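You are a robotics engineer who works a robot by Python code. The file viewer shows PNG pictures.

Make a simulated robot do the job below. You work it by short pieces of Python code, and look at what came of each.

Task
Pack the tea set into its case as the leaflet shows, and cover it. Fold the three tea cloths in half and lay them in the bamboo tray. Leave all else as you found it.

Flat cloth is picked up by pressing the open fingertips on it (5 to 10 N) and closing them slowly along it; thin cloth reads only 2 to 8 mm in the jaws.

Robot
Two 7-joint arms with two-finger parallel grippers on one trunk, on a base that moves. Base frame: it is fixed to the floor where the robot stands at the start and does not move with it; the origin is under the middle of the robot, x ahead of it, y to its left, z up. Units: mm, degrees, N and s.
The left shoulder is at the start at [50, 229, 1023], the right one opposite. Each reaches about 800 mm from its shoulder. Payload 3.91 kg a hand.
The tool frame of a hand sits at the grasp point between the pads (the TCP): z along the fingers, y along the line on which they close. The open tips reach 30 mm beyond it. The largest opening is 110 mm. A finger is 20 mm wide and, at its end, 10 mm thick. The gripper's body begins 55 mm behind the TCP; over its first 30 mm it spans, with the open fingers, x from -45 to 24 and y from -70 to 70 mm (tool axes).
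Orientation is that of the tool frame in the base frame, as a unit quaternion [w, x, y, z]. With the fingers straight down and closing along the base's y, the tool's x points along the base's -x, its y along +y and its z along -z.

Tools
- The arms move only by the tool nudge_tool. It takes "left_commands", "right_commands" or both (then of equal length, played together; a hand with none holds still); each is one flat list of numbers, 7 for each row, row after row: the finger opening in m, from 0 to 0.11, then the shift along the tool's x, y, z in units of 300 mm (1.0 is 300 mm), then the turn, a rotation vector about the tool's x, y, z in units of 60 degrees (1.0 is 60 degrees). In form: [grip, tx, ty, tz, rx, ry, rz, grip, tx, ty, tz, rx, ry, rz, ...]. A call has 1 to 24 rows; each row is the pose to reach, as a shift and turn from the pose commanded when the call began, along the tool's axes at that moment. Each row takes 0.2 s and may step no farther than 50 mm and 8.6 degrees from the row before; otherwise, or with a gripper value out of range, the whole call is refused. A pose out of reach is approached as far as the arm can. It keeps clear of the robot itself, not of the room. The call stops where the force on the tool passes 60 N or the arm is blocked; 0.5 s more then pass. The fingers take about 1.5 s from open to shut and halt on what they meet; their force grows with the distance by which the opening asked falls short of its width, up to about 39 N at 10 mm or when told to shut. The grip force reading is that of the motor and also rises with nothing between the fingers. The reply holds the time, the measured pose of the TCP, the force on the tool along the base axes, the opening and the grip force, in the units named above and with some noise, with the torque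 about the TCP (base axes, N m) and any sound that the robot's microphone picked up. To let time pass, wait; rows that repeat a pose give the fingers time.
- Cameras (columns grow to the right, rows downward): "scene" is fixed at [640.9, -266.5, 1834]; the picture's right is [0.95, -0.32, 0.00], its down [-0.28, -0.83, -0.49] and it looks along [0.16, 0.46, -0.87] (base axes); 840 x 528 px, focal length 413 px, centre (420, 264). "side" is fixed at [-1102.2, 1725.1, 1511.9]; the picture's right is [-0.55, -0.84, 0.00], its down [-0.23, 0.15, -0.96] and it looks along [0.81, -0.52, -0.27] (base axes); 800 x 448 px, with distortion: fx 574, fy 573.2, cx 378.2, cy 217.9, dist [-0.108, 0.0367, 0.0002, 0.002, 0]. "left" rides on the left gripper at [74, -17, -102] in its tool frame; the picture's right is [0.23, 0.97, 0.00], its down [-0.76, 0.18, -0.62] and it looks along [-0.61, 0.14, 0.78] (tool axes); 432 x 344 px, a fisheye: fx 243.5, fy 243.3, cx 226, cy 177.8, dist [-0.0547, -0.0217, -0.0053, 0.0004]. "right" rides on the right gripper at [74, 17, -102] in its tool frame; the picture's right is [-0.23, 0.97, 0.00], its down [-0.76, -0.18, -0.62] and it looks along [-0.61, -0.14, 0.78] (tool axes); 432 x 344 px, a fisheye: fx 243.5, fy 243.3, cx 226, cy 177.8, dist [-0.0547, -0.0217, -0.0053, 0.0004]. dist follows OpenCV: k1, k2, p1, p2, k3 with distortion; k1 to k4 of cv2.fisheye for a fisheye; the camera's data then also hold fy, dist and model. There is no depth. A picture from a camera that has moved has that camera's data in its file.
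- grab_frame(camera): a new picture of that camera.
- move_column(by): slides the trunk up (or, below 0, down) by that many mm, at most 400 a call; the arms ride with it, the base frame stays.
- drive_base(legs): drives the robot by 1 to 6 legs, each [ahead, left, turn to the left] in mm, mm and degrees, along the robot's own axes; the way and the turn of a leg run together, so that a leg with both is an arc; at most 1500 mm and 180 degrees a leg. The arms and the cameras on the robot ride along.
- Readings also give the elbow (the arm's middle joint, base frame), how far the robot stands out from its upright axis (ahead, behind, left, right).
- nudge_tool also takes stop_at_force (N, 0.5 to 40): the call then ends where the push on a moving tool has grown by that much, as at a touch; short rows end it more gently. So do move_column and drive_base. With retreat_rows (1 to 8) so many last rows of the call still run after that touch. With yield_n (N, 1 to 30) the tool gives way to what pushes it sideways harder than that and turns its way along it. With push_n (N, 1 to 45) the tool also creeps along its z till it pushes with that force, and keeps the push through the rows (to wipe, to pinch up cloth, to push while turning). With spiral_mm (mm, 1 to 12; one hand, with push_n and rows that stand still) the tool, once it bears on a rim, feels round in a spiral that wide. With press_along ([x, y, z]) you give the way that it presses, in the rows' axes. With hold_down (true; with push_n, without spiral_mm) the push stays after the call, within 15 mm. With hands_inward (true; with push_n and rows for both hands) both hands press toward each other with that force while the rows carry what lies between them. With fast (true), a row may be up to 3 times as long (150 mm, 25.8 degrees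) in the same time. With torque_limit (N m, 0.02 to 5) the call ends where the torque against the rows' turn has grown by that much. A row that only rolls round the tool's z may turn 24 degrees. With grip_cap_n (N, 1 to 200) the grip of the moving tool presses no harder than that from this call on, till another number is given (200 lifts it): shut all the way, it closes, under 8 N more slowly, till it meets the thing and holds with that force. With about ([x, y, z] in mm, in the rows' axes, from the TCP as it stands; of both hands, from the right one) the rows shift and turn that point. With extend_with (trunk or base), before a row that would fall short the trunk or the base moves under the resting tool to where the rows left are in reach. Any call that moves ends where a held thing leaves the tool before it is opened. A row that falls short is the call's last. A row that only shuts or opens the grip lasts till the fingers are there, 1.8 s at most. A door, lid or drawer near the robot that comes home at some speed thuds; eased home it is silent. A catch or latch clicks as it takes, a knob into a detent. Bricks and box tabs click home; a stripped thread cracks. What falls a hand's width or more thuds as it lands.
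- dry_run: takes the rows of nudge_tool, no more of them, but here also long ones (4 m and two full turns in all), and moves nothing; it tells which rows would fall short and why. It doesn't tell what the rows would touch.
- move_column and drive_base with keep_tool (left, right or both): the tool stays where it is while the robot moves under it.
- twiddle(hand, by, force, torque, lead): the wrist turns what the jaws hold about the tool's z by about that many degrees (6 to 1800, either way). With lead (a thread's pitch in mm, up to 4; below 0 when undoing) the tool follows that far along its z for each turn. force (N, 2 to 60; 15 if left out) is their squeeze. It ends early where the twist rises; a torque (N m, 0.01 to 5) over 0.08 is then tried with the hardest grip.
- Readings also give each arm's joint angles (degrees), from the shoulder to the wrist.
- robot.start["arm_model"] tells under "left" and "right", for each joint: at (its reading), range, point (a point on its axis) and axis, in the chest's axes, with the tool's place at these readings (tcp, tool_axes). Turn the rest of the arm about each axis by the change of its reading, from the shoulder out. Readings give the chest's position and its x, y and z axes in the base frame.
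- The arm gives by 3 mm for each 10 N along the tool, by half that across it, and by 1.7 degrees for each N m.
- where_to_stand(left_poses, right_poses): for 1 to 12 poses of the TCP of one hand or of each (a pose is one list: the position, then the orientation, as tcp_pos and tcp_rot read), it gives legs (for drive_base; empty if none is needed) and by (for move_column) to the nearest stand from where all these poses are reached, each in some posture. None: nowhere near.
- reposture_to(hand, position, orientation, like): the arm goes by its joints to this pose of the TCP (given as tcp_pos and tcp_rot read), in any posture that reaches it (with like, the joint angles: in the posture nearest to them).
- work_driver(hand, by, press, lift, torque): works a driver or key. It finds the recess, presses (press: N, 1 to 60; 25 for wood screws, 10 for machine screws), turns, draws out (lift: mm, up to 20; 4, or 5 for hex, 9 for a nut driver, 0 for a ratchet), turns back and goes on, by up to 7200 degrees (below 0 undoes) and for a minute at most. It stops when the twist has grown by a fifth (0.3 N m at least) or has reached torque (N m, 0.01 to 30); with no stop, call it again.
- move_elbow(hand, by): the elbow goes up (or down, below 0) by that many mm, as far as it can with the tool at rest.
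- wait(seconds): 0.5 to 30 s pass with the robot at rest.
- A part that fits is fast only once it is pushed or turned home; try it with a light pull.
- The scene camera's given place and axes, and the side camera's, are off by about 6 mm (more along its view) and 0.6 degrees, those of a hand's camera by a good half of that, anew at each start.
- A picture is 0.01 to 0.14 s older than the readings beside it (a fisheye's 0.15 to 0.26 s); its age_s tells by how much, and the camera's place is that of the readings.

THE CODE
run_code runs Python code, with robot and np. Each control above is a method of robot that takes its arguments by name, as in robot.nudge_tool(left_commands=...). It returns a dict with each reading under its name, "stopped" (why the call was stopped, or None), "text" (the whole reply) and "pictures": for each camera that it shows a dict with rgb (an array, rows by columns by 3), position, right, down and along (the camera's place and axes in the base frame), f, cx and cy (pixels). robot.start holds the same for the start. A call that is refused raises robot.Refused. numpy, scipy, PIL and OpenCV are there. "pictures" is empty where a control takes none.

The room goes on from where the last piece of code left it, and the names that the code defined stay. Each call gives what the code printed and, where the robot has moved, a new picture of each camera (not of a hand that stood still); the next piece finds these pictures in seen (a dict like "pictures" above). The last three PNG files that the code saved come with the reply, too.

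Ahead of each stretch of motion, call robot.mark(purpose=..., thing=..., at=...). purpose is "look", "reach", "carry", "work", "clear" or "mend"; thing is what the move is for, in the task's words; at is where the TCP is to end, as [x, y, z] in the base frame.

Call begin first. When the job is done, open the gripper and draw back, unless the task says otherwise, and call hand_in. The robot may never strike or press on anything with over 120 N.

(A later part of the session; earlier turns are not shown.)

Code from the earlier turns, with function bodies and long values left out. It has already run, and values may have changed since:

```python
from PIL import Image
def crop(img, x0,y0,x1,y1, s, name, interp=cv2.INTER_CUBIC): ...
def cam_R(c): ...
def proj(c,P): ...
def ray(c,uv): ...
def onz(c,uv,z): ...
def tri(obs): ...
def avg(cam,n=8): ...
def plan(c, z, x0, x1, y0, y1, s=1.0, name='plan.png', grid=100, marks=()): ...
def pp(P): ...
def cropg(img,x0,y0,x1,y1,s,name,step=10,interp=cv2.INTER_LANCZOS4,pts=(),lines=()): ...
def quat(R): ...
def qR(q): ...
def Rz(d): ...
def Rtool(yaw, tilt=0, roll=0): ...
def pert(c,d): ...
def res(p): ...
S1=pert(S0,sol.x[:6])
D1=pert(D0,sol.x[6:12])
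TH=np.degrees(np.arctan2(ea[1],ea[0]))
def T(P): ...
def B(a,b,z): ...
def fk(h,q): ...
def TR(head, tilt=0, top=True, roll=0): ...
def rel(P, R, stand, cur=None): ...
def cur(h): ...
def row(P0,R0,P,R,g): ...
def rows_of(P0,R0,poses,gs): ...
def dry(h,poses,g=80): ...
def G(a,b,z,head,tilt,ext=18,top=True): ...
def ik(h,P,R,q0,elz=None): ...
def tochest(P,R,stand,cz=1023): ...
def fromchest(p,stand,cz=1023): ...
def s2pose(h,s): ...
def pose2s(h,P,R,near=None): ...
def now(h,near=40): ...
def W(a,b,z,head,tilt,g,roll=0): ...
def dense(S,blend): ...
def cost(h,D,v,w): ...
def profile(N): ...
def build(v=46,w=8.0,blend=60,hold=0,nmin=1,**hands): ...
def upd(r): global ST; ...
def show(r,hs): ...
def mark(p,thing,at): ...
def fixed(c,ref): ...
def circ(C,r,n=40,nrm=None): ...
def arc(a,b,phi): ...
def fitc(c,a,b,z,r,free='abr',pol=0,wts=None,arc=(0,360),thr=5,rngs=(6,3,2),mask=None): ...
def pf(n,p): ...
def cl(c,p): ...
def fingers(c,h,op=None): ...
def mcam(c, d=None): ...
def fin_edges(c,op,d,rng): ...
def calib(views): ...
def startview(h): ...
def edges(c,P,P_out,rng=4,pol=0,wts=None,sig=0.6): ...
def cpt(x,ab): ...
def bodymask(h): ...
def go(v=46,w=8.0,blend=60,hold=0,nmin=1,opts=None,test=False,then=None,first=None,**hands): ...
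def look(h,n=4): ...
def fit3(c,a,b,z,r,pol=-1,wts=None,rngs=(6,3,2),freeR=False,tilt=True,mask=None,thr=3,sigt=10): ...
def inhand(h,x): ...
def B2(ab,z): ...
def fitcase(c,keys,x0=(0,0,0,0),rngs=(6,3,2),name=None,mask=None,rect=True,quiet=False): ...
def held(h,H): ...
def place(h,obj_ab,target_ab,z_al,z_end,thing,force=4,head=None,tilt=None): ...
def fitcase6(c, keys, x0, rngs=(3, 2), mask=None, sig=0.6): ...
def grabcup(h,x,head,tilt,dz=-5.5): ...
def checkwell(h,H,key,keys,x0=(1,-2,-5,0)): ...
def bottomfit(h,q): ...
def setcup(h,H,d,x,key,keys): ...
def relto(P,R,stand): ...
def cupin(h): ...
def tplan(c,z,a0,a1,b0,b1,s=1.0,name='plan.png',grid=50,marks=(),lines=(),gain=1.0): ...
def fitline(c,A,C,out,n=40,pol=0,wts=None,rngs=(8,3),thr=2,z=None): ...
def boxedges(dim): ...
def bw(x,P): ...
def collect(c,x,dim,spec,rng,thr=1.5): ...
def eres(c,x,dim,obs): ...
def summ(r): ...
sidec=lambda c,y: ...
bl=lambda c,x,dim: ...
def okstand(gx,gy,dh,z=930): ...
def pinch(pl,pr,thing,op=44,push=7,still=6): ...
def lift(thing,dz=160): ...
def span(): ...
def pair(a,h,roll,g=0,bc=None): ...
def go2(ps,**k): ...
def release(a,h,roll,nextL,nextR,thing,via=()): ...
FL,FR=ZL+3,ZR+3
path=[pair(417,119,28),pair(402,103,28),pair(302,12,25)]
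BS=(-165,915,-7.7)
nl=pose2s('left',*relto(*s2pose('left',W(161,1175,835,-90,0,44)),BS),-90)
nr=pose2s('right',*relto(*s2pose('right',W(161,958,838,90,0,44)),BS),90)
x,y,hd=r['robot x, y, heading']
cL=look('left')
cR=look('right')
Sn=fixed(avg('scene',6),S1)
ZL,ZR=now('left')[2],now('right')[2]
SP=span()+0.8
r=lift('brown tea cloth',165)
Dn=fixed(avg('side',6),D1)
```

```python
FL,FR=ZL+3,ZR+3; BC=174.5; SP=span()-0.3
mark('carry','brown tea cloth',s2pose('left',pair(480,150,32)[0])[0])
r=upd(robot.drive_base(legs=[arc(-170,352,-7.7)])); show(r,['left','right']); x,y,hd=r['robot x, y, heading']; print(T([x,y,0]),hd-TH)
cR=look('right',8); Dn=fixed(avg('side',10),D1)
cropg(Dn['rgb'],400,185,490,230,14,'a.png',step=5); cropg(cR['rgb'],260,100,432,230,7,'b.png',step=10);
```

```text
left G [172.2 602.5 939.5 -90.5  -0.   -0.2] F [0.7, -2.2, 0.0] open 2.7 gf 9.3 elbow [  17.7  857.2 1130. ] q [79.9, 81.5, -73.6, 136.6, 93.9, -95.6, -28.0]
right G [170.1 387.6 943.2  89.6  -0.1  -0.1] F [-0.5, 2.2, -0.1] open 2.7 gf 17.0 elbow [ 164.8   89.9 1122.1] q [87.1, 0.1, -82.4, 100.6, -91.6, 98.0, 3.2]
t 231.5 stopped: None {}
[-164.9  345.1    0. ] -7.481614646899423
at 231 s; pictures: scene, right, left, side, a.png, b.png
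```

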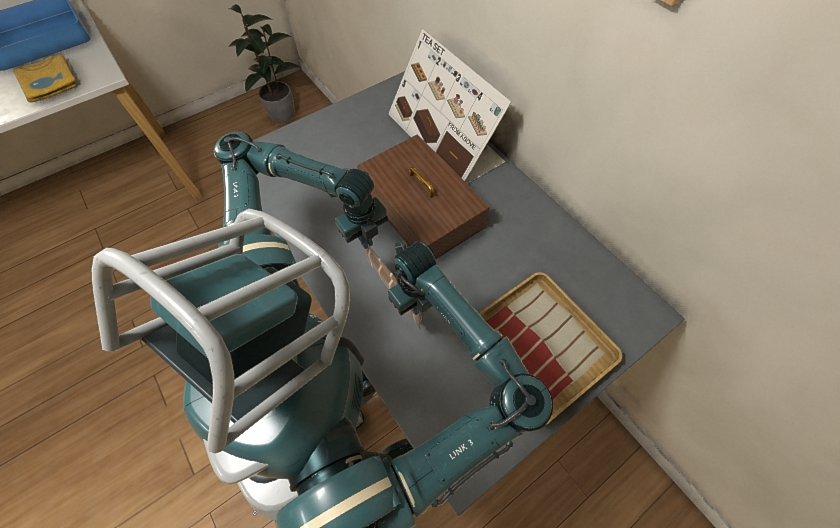

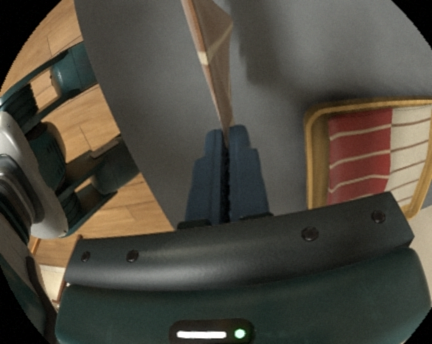

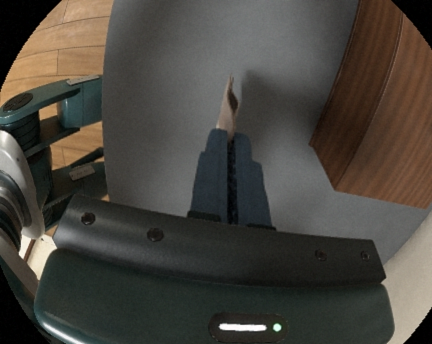

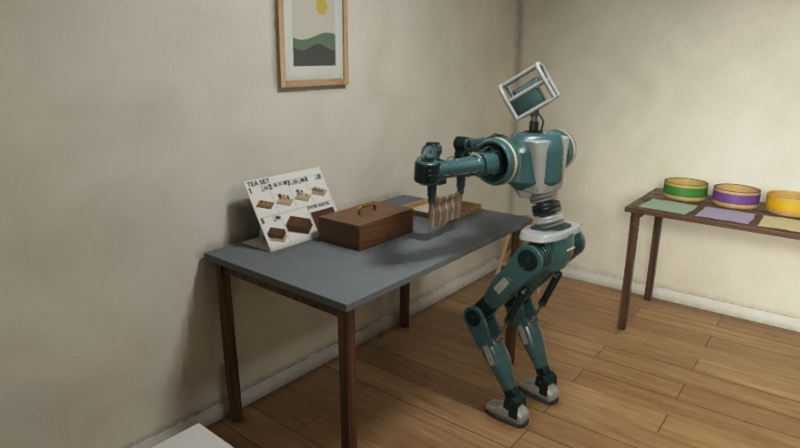

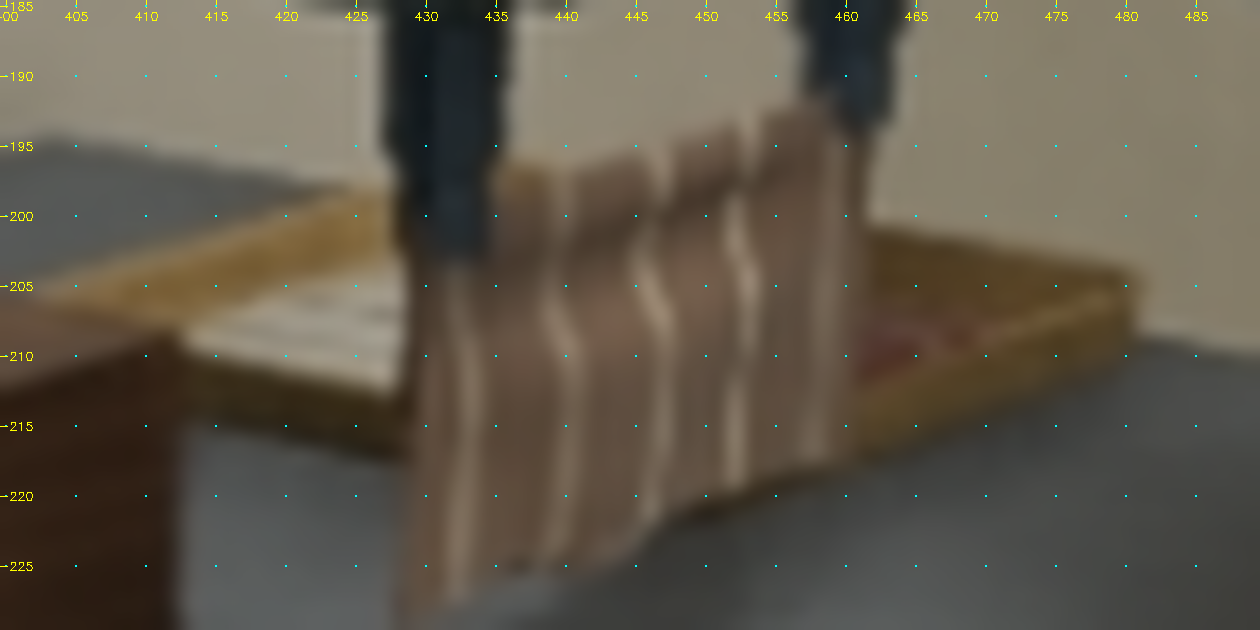

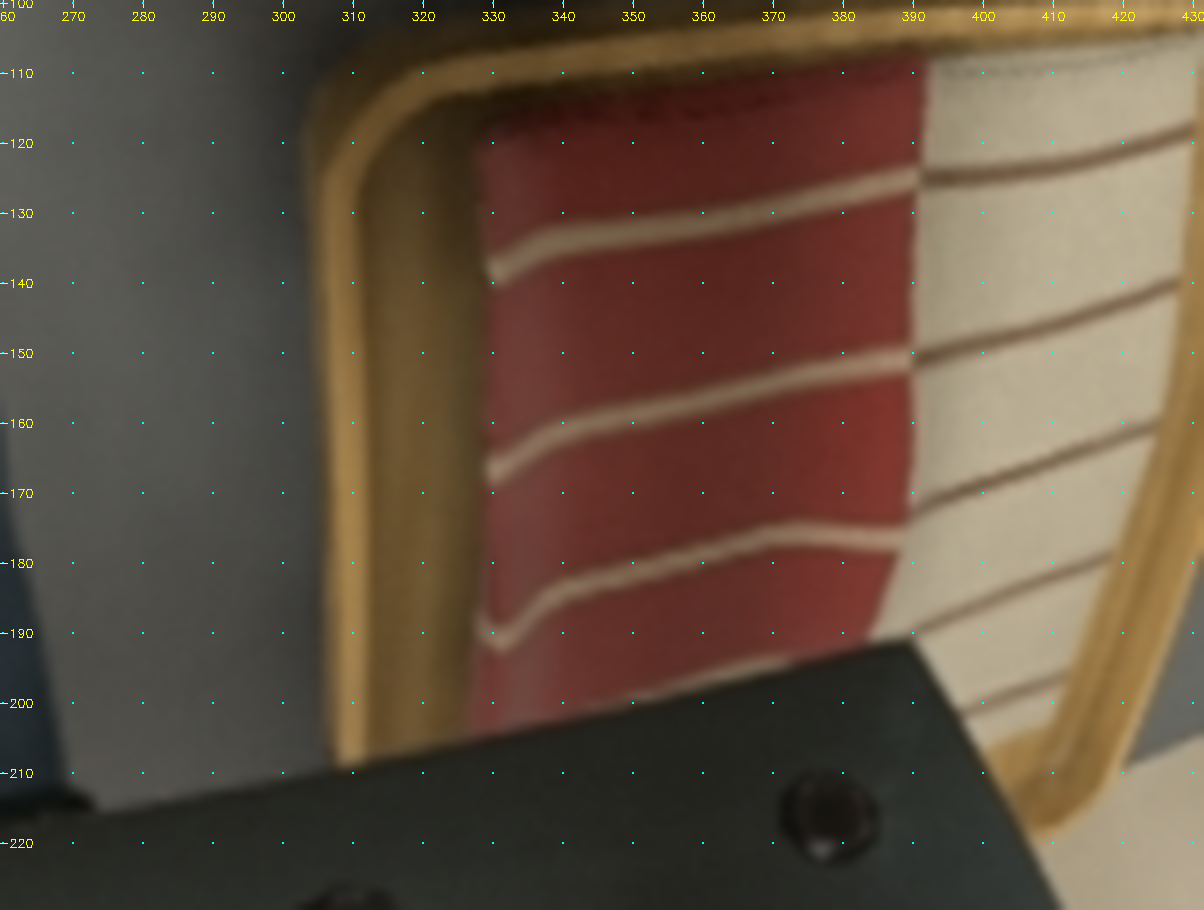

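```python
def fromplan(a,b,z=787): return proj(Sn,B(a,b,z))[0]
for nm,pl,uv in (('lip',(296,178),(331,191)),('hump',(422,181),(388.5,176.5)),('flat',(535,183),(418.5,178.8))):
    Xp,e=tri([(Sn,fromplan(*pl)),(cR,uv)]); print(nm,T(Xp),e)
p=pair(478,152,30)
mark('carry','brown tea cloth',s2pose('left',p[0])[0])
r=go2([p],v=30,w=5,hold=1)
cL=look('left'); Dn=fixed(avg('side',6),D1); cropg(Dn['rgb'],390,140,510,240,8,'a.png',step=0);
```

```text
lip [295.5 177.5 794. ] [1.6, 1.6]
hump [418.4 180.2 794.5] [0.2, 0.2]
flat [505.7 174.2 816.6] [12.5, 12.5]
left G [477.3 280.9 932.9 -89.9   0.1  29.9] F [-0.2, 0.5, -0.4] open 2.7 gf 9.2 elbow [ 223.1  544.7 1110. ] q [84.6, 7.4, -83.4, 65.4, 55.5, -80.5, -23.5]
right G [477.8  68.5 936.7  90.    0.1 -30.1] F [0.2, -0.3, -0.6] open 2.7 gf 17.7 elbow [ 102.8  -74.2 1115.1] q [84.9, 32.8, -83.0, 72.9, -112.1, 67.6, -54.7]
t 235.8 stopped: None {}
at 236 s; pictures: scene, right, left, side, a.png
```

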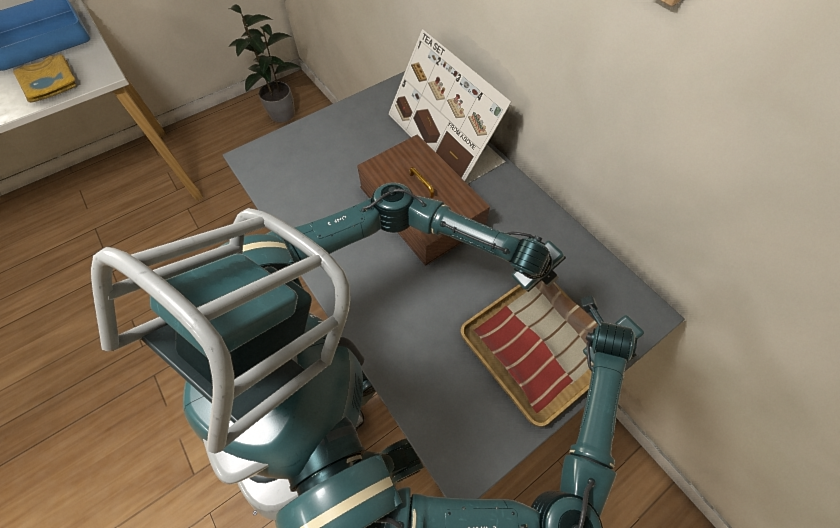

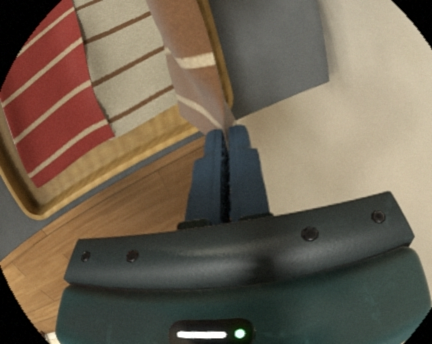

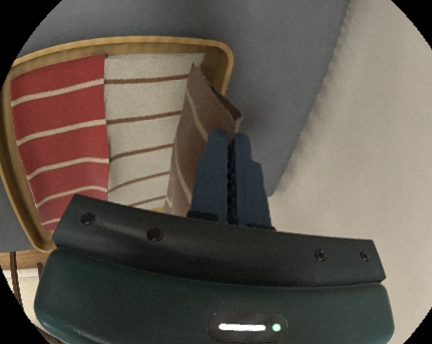

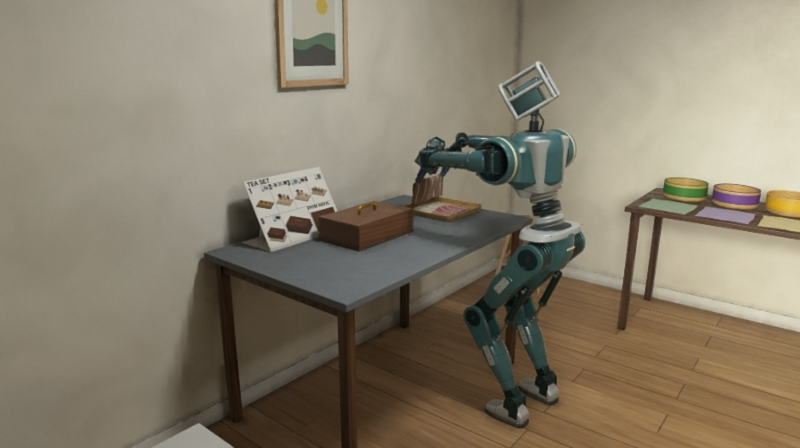

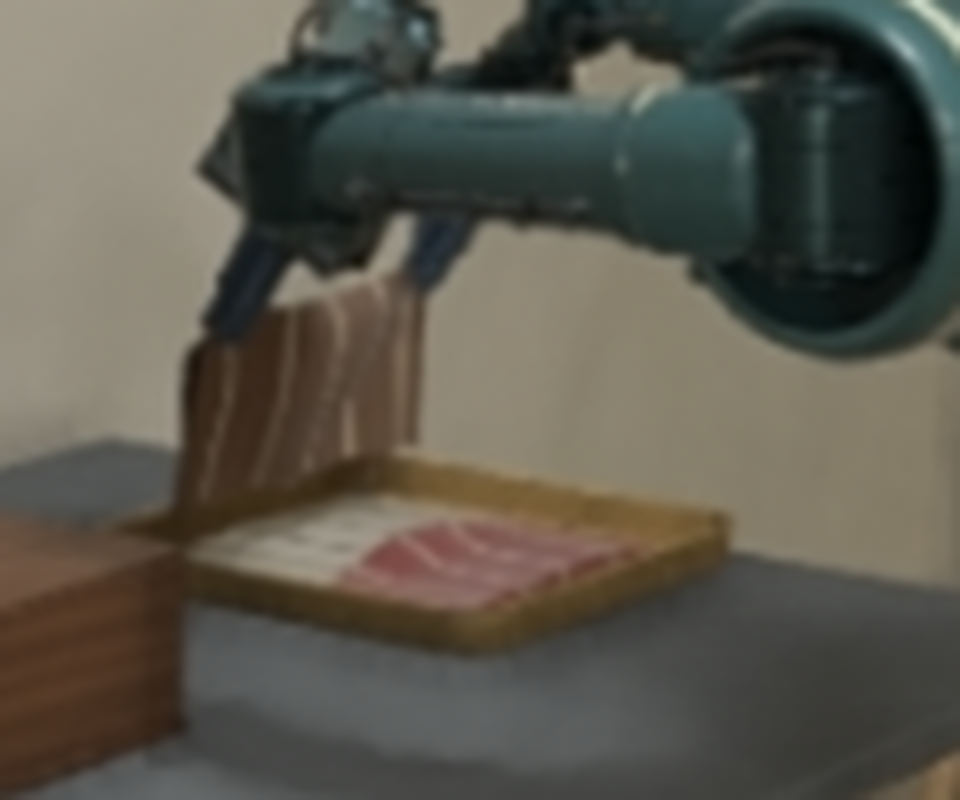

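```python
import inspect
print(now('left'), now('right'))
print(SP,BC,FL,FR)
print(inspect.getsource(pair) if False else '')
print(pair(472,124,29)); print(pair(360,17,27))
Sn=fixed(avg('scene',4),S1); tplan(Sn,787,230,580,0,360,3,name='a.png')
from PIL import Image
Image.fromarray(robot.grab_frame(camera='side')['pictures']['side']['rgb']).resize((1600,896)).save('b.png')
```

```text
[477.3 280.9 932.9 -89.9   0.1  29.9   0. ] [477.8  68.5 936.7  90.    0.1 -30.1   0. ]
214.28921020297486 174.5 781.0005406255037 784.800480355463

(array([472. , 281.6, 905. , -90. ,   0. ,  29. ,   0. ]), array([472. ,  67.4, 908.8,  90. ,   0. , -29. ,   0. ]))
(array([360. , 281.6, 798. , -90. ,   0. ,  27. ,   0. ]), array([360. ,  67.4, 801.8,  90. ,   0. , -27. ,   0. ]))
at 236 s; pictures: a.png, b.png
```

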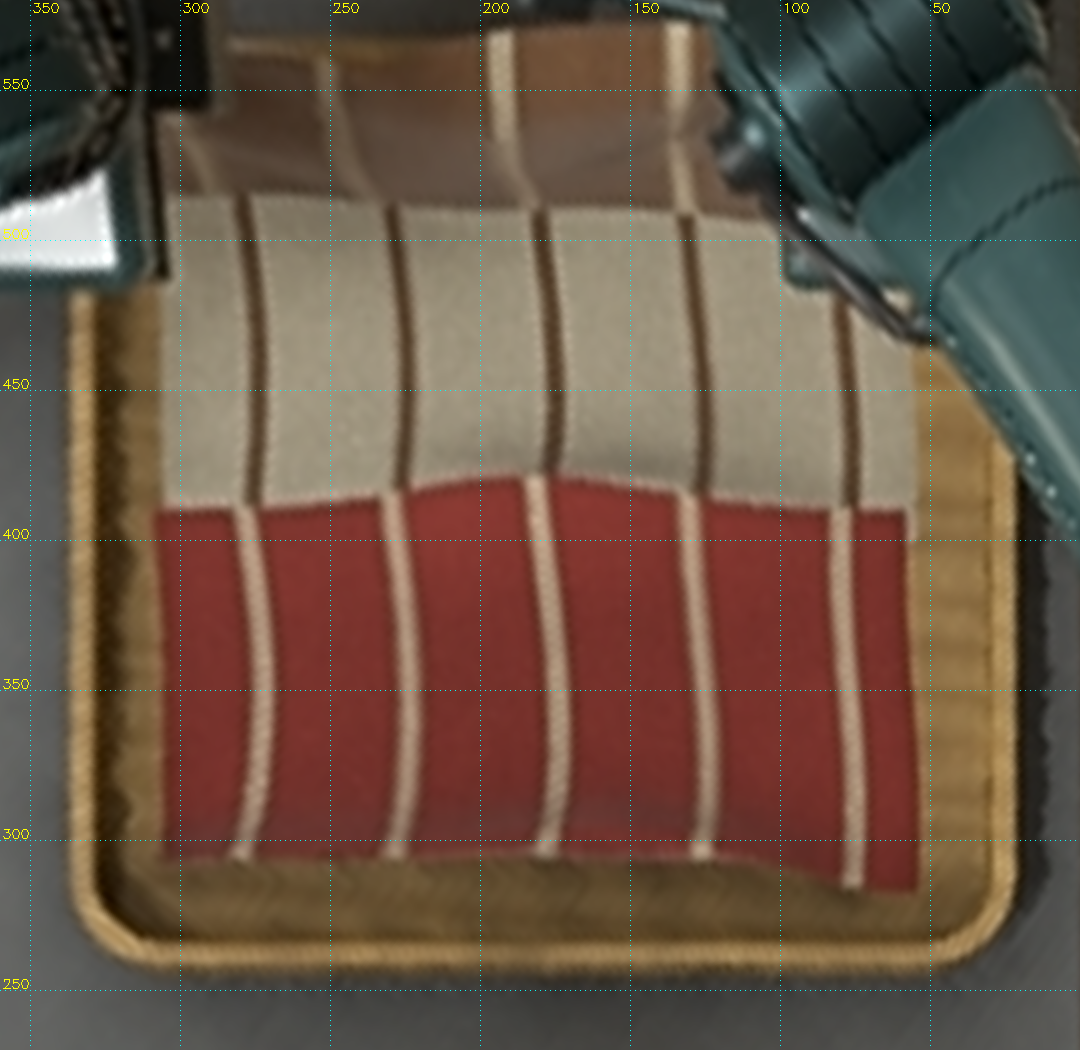

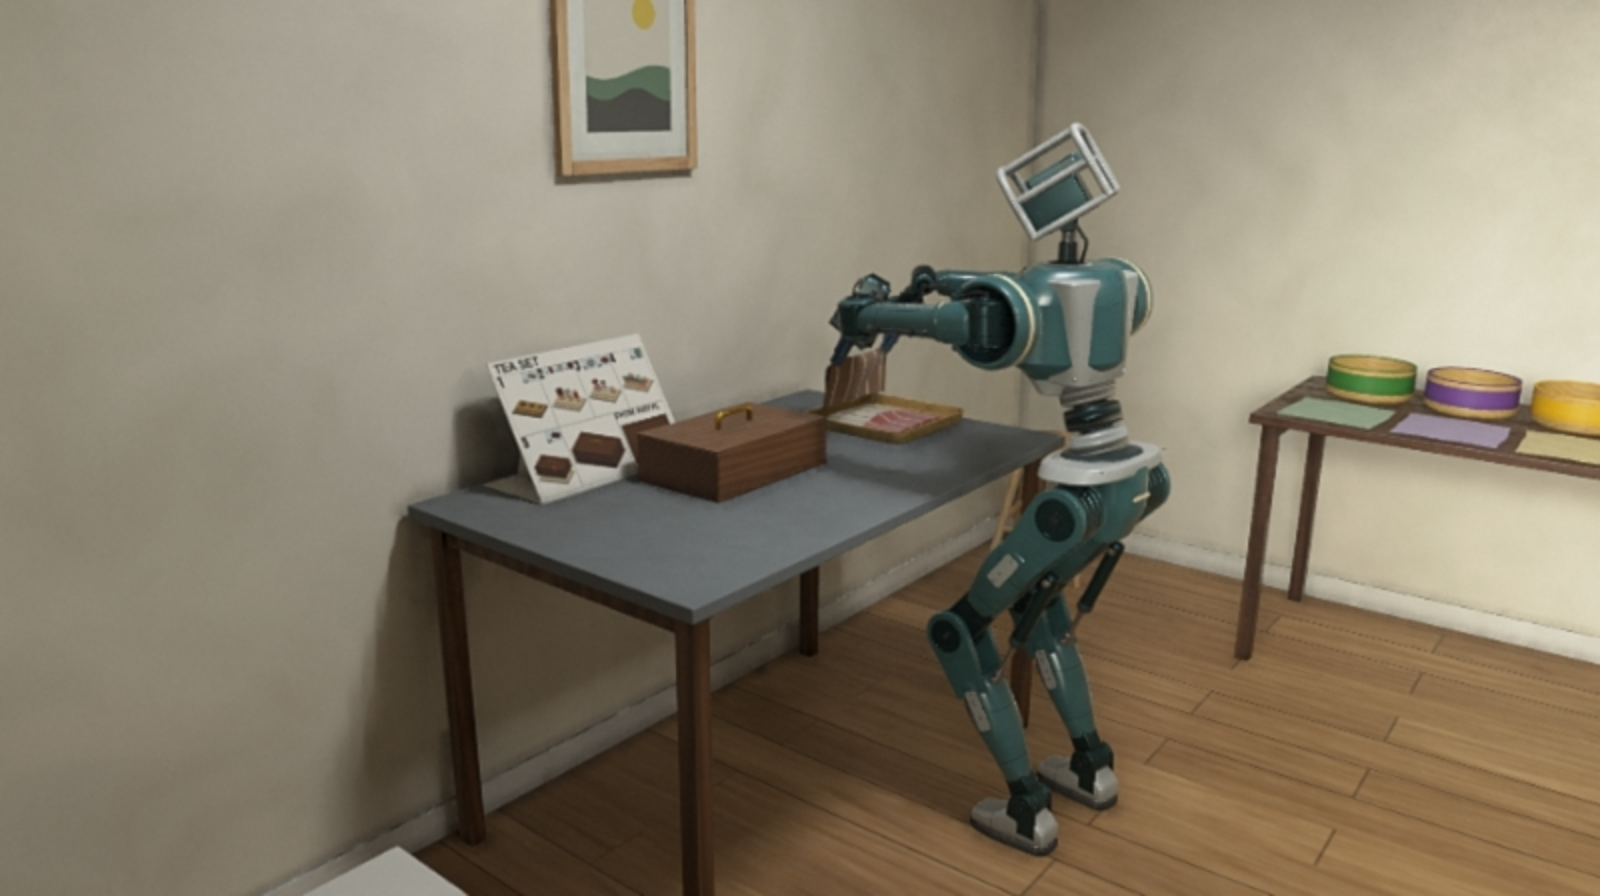

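```python
SP+=1.0
path=[pair(472,124,29),pair(459,108,29),pair(360,17,27)]
mark('carry','brown tea cloth',s2pose('left',path[-1][0])[0])
r=go2(path,v=13,w=5,blend=10,hold=1)
print(now('left'), now('right'))
Sn=fixed(avg('scene',4),S1); tplan(Sn,790,230,580,0,360,3,name='a.png')
```

```text
left G [360.6 282.8 798.1 -90.1  -0.   27. ] F [-0.2, 0.9, 0.1] open 2.7 gf 9.3 elbow [ 207.5  575.4 1036. ] q [71.1, 12.8, -92.0, 87.4, 44.5, -81.0, -2.8]
right G [360.3  66.3 801.8  89.9   0.1 -26.9] F [0.4, -0.2, -0.6] open 2.7 gf 17.4 elbow [  39.9 -127.4 1059.9] q [70.5, 46.8, -88.9, 97.9, -126.6, 61.1, -37.4]
t 240.1 stopped: None {}
[360.6 282.8 798.1 -90.1  -0.   27.    0. ] [360.3  66.3 801.8  89.9   0.1 -26.9   0. ]
at 240 s; pictures: scene, right, left, side, a.png
```

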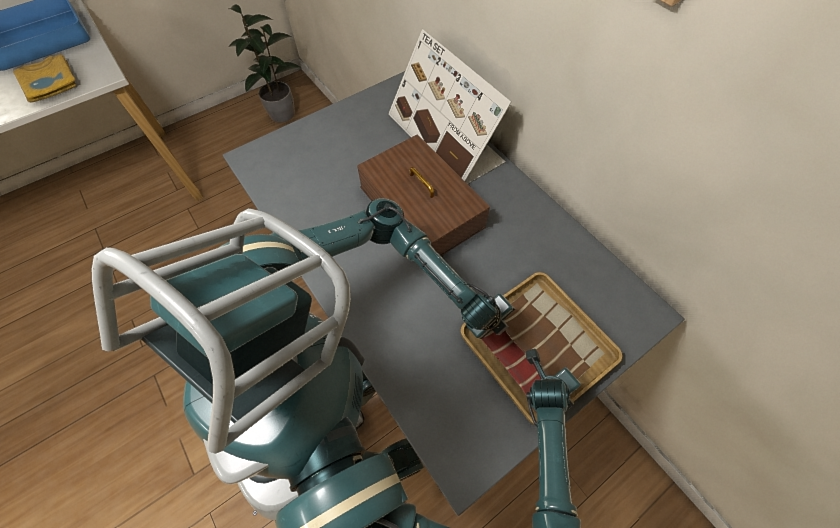

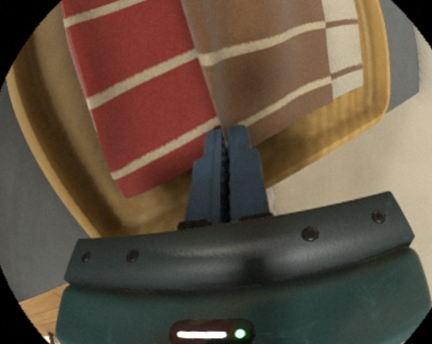

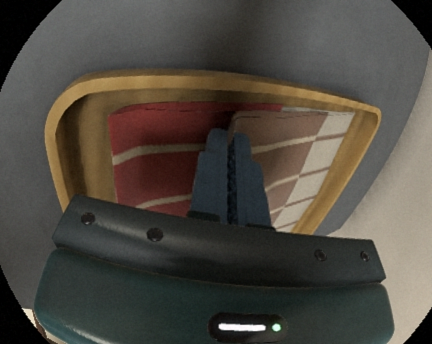

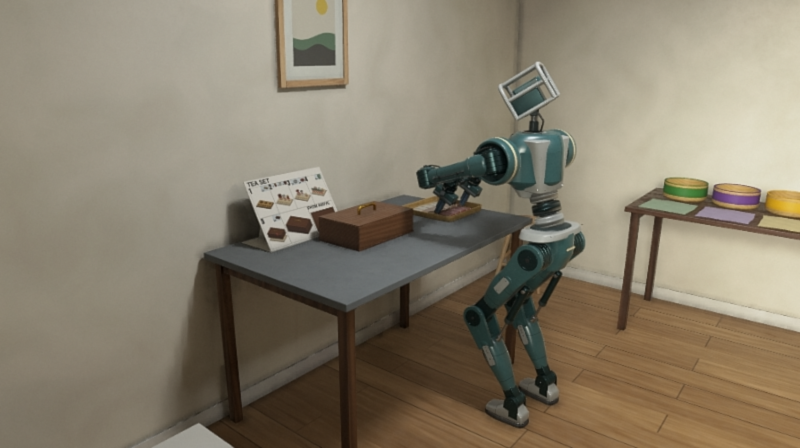

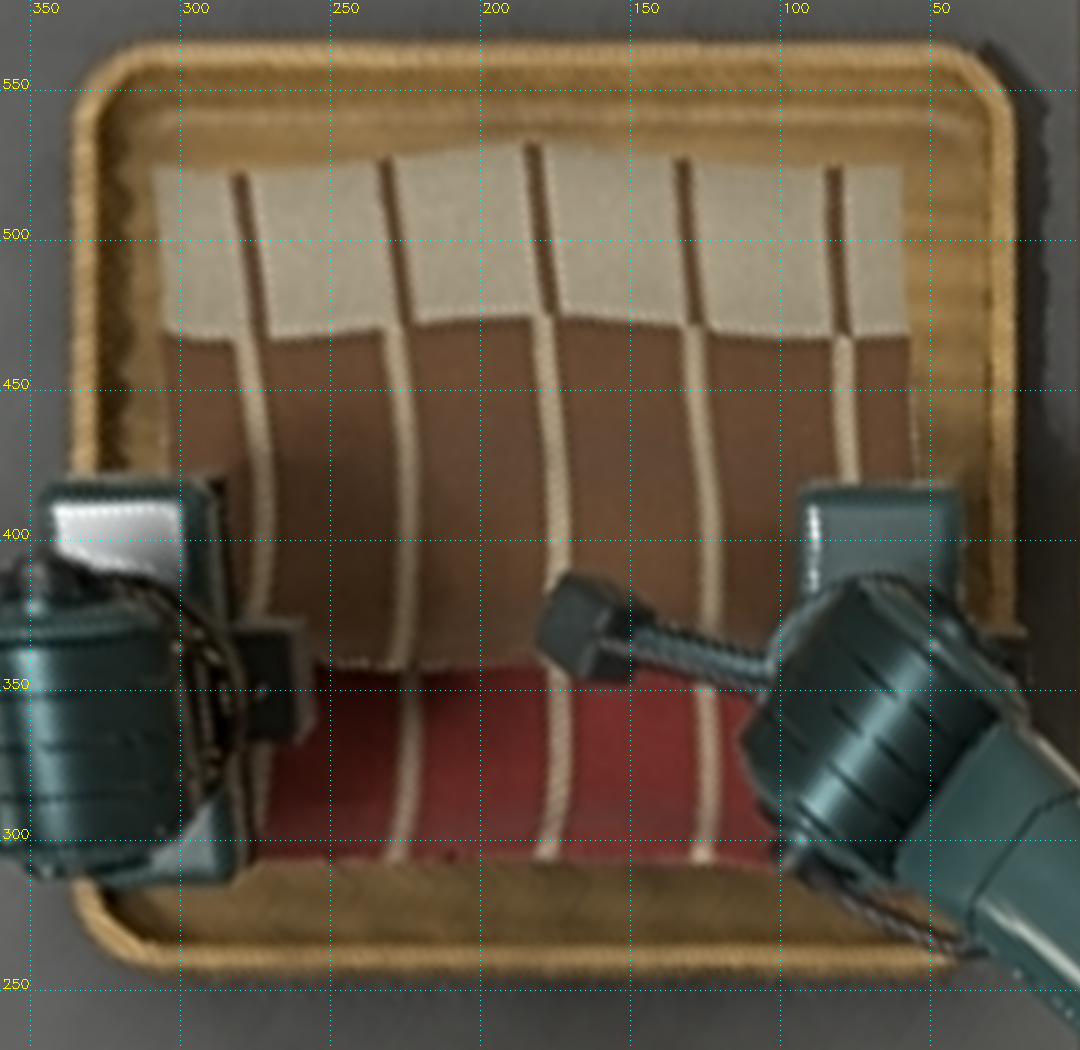

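```python
a,h,roll=360,17,27
path=[pair(a-18,h+12,roll,20),pair(a-48,h+62,roll-4,26),pair(200,160,10,80)]
mark('clear','brown tea cloth',s2pose('left',path[-1][0])[0])
r=go2(path,v=34,w=7,blend=20,first=dict(left=18,right=18))
print(now('left'), now('right'))
Sn=fixed(avg('scene',6),S1); tplan(Sn,790,230,580,0,360,3,name='a.png')
```

```text
left G [199.4 281.8 940.5 -90.2  -0.1  10.2] F [-0.1, 0.2, -0.6] open 79.6 gf 0.1 elbow [ 224.6  573.5 1125. ] q [87.6, 12.7, -83.8, 111.6, 80.0, -99.0, 14.6]
right G [198.9  66.7 944.6  90.1  -0.1 -10.1] F [0.3, -0.1, -0.5] open 80.2 gf 0.0 elbow [ -18.  -173.3 1131. ] q [87.1, 62.1, -81.5, 126.7, -96.0, 90.2, -33.3]
t 242.6 stopped: None {}
[199.4 281.8 940.5 -90.2  -0.1  10.2  80. ] [198.9  66.7 944.6  90.1  -0.1 -10.1  80. ]
at 243 s; pictures: scene, right, left, side, a.png
```

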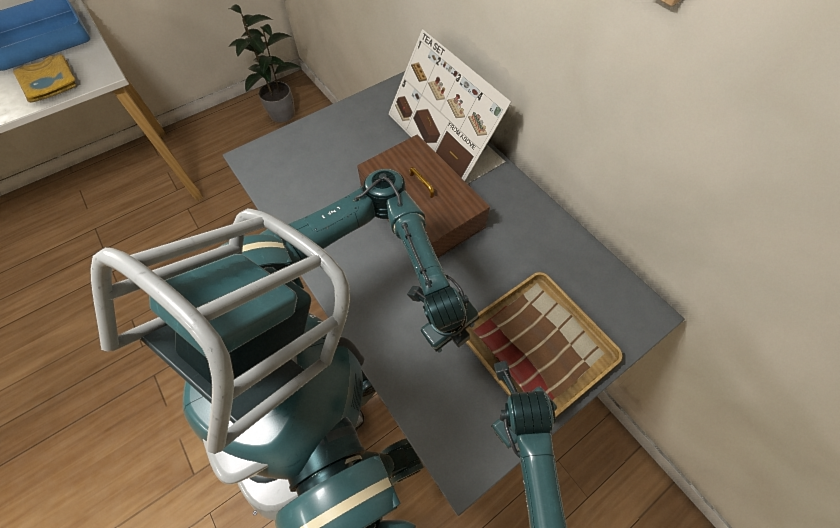

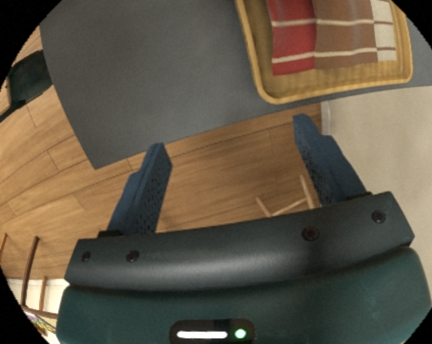

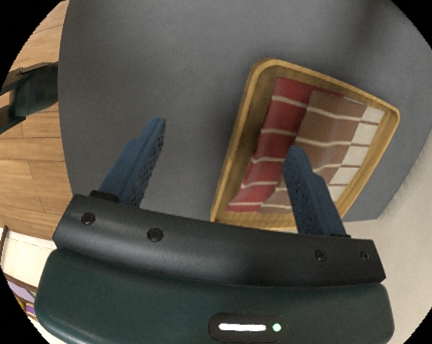

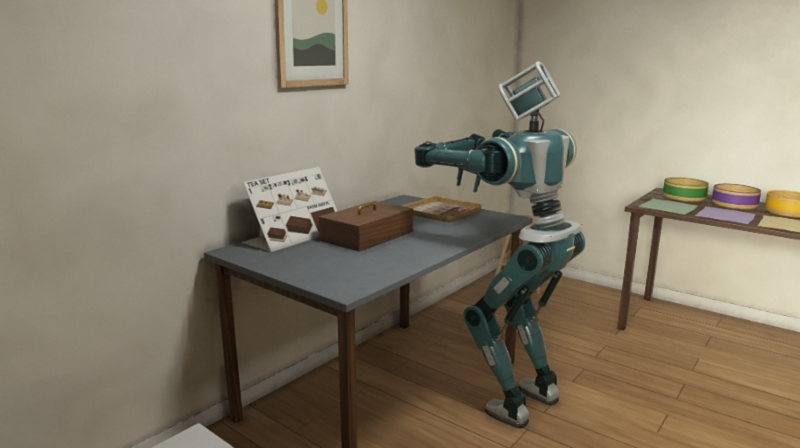

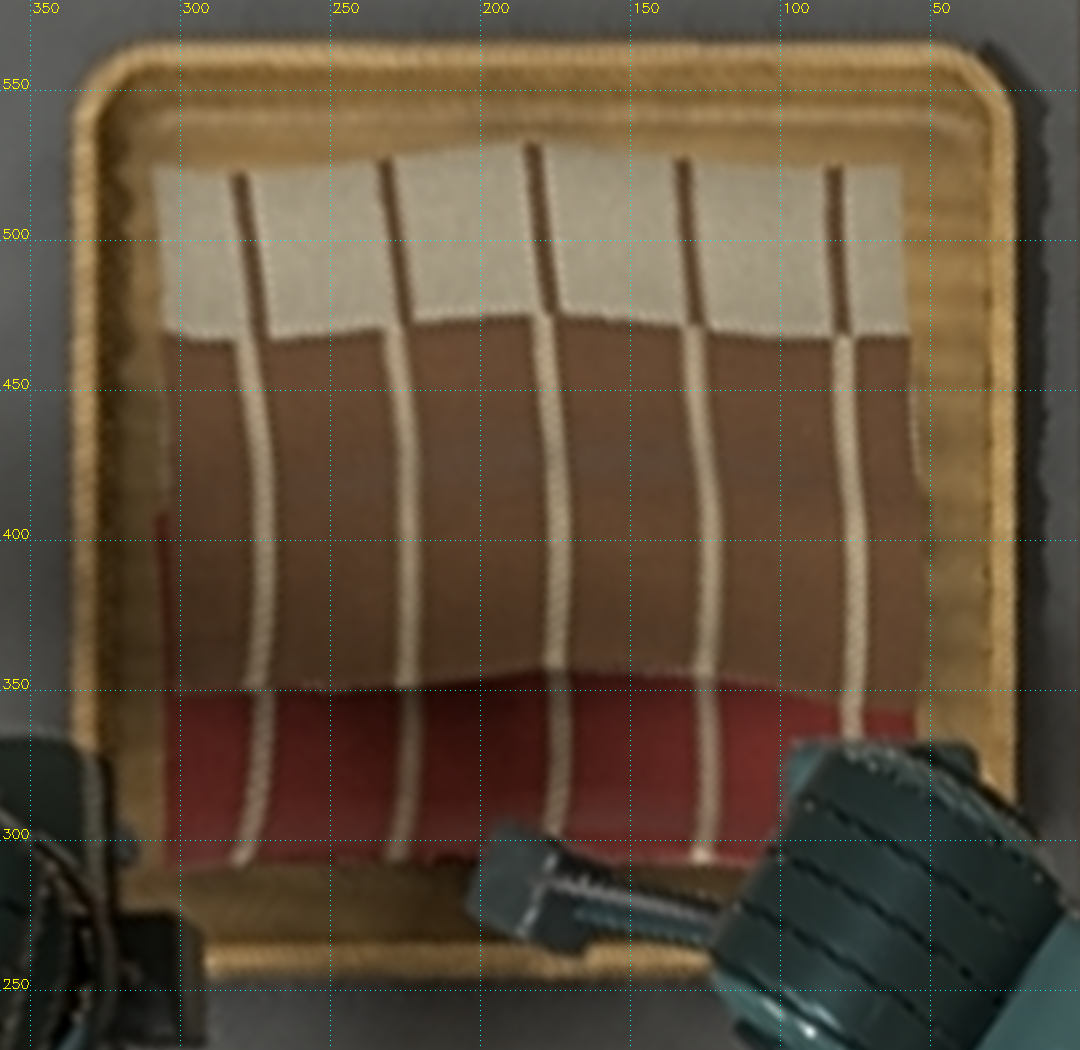

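```python
from PIL import Image
s0=robot.start['pictures']['scene']['rgb']; s1=robot.grab_frame(camera='scene')['pictures']['scene']['rgb']
Image.fromarray(np.vstack([s0,s1])).resize((1260,1584),Image.LANCZOS).save('a.png')
d0=robot.start['pictures']['side']['rgb']; d1=robot.grab_frame(camera='side')['pictures']['side']['rgb']
Image.fromarray(np.vstack([d0,d1])).resize((1400,1568),Image.LANCZOS).save('b.png')
L=np.mean([robot.grab_frame(camera='left')['pictures']['left']['rgb'] for i in range(5)],0).astype(np.uint8)
R=np.mean([robot.grab_frame(camera='right')['pictures']['right']['rgb'] for i in range(5)],0).astype(np.uint8)
im=Image.new('RGB',(1600,800))
im.paste(Image.fromarray(L[45:245,205:405]).resize((800,800),Image.LANCZOS),(0,0))
im.paste(Image.fromarray(R[0:200,225:425]).resize((800,800),Image.LANCZOS),(800,0))
im.save('c.png')
```

```text
at 243 s; pictures: a.png, b.png, c.png
```

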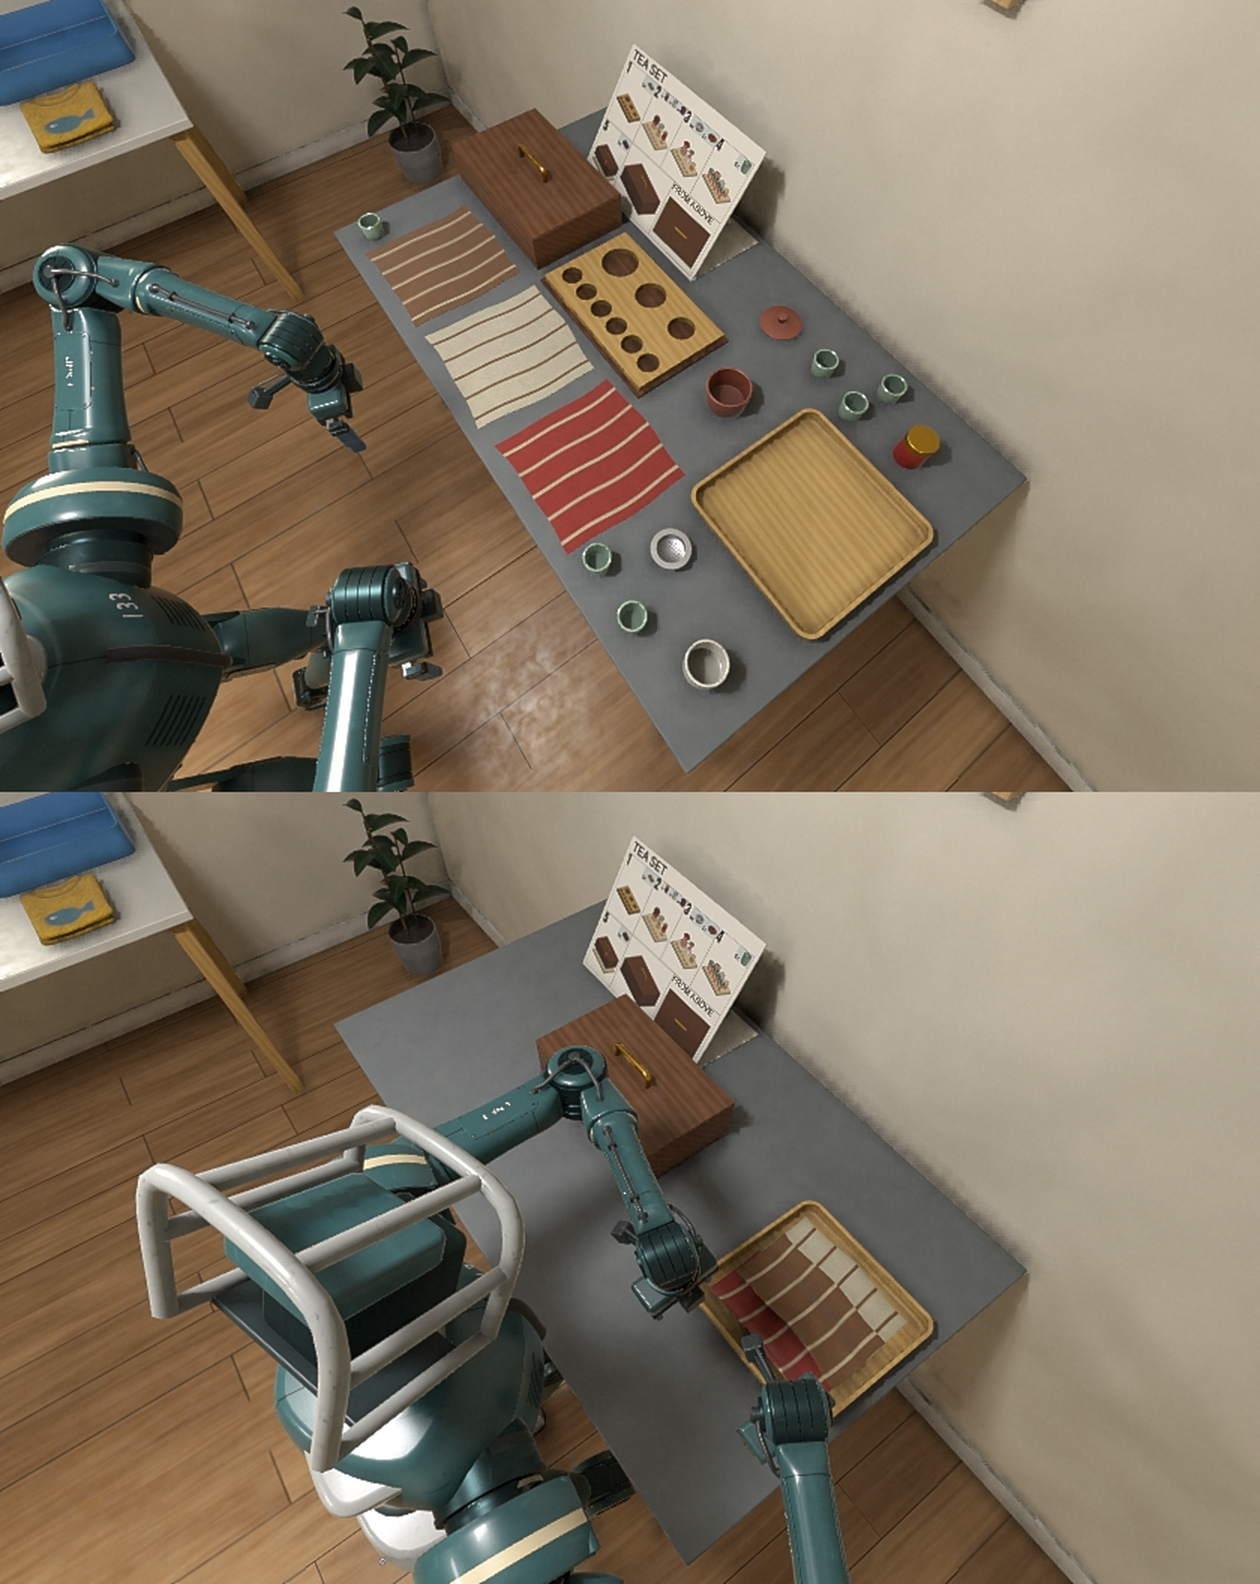

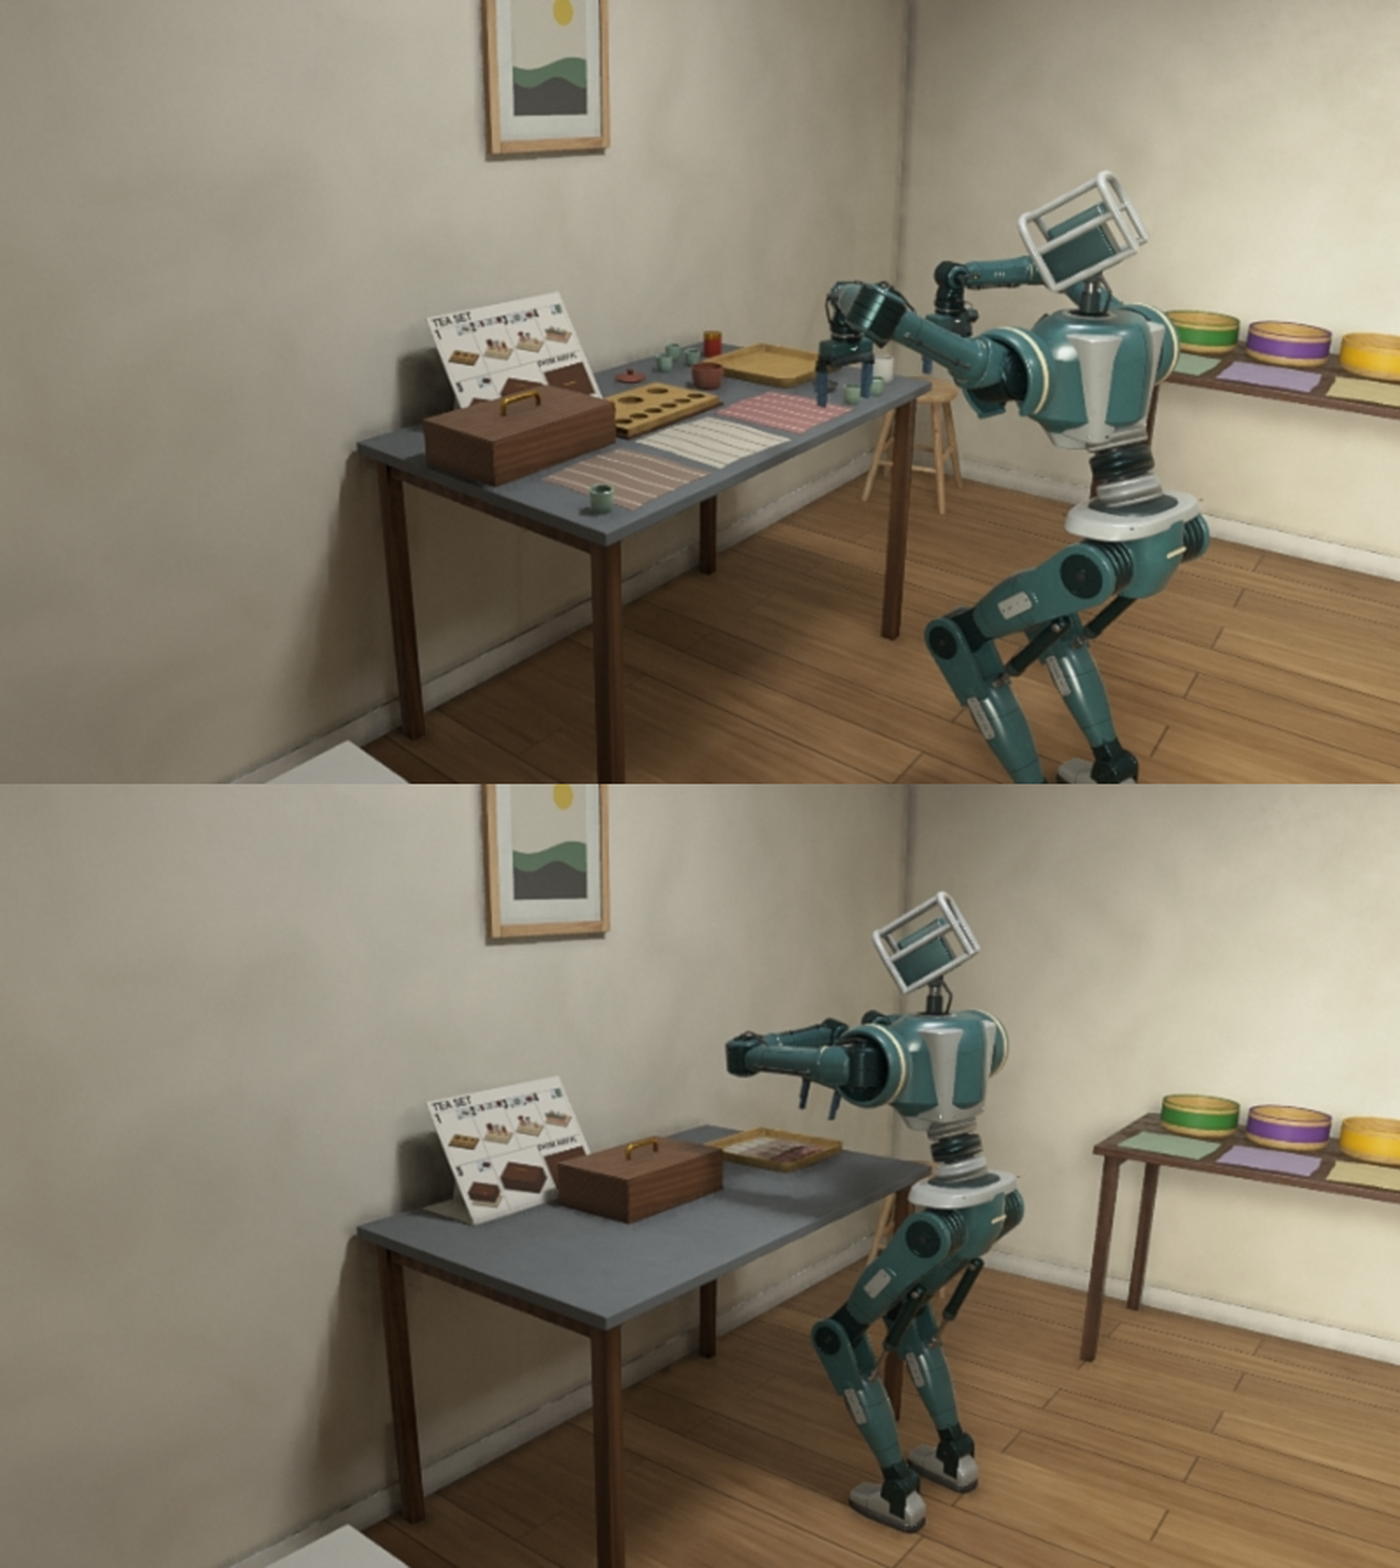

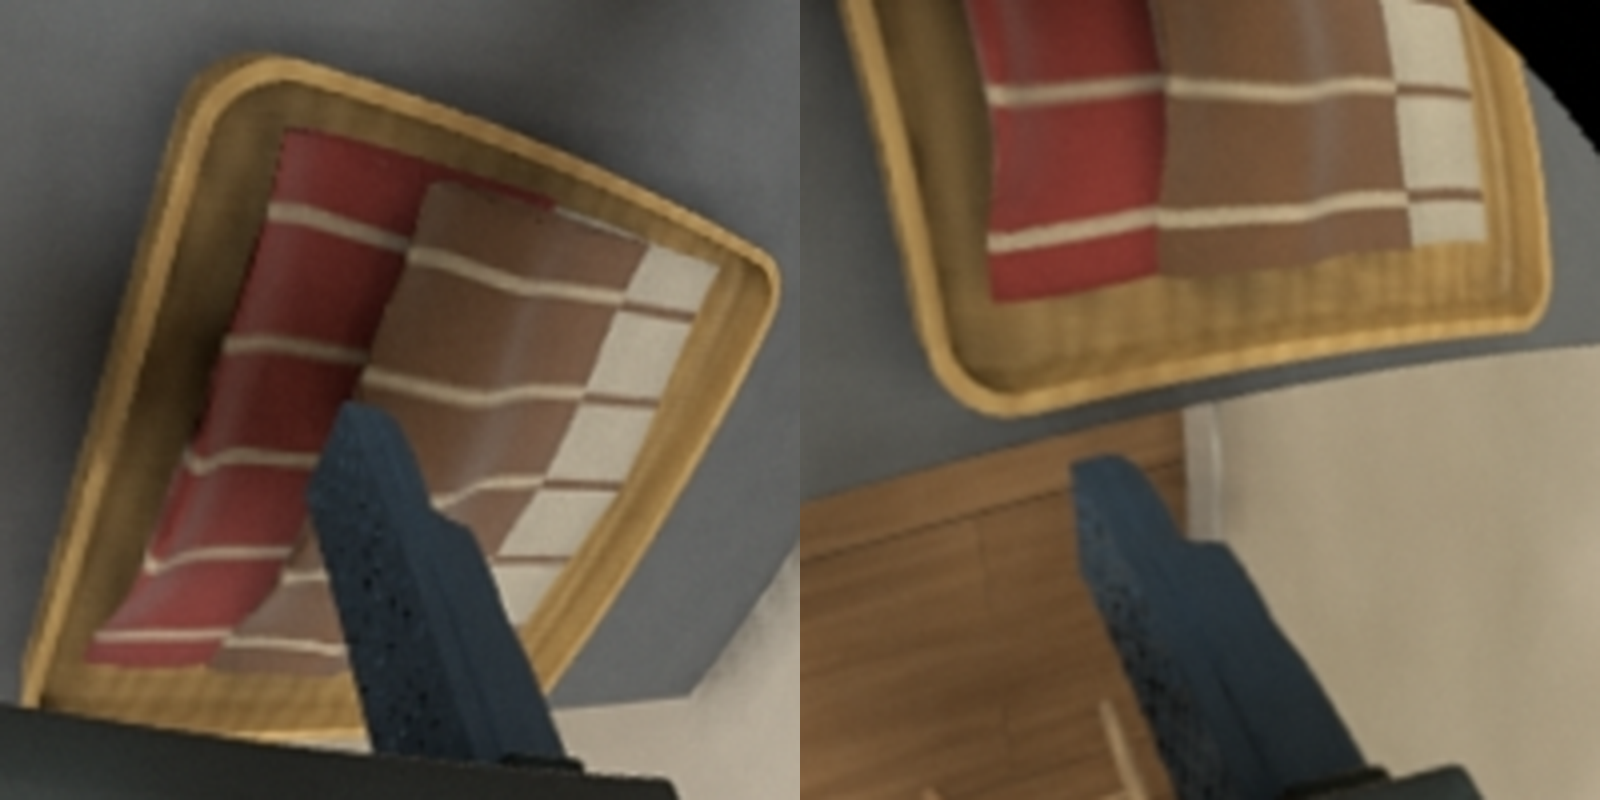

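Request:
hand_in()

```text
Handed in.
```

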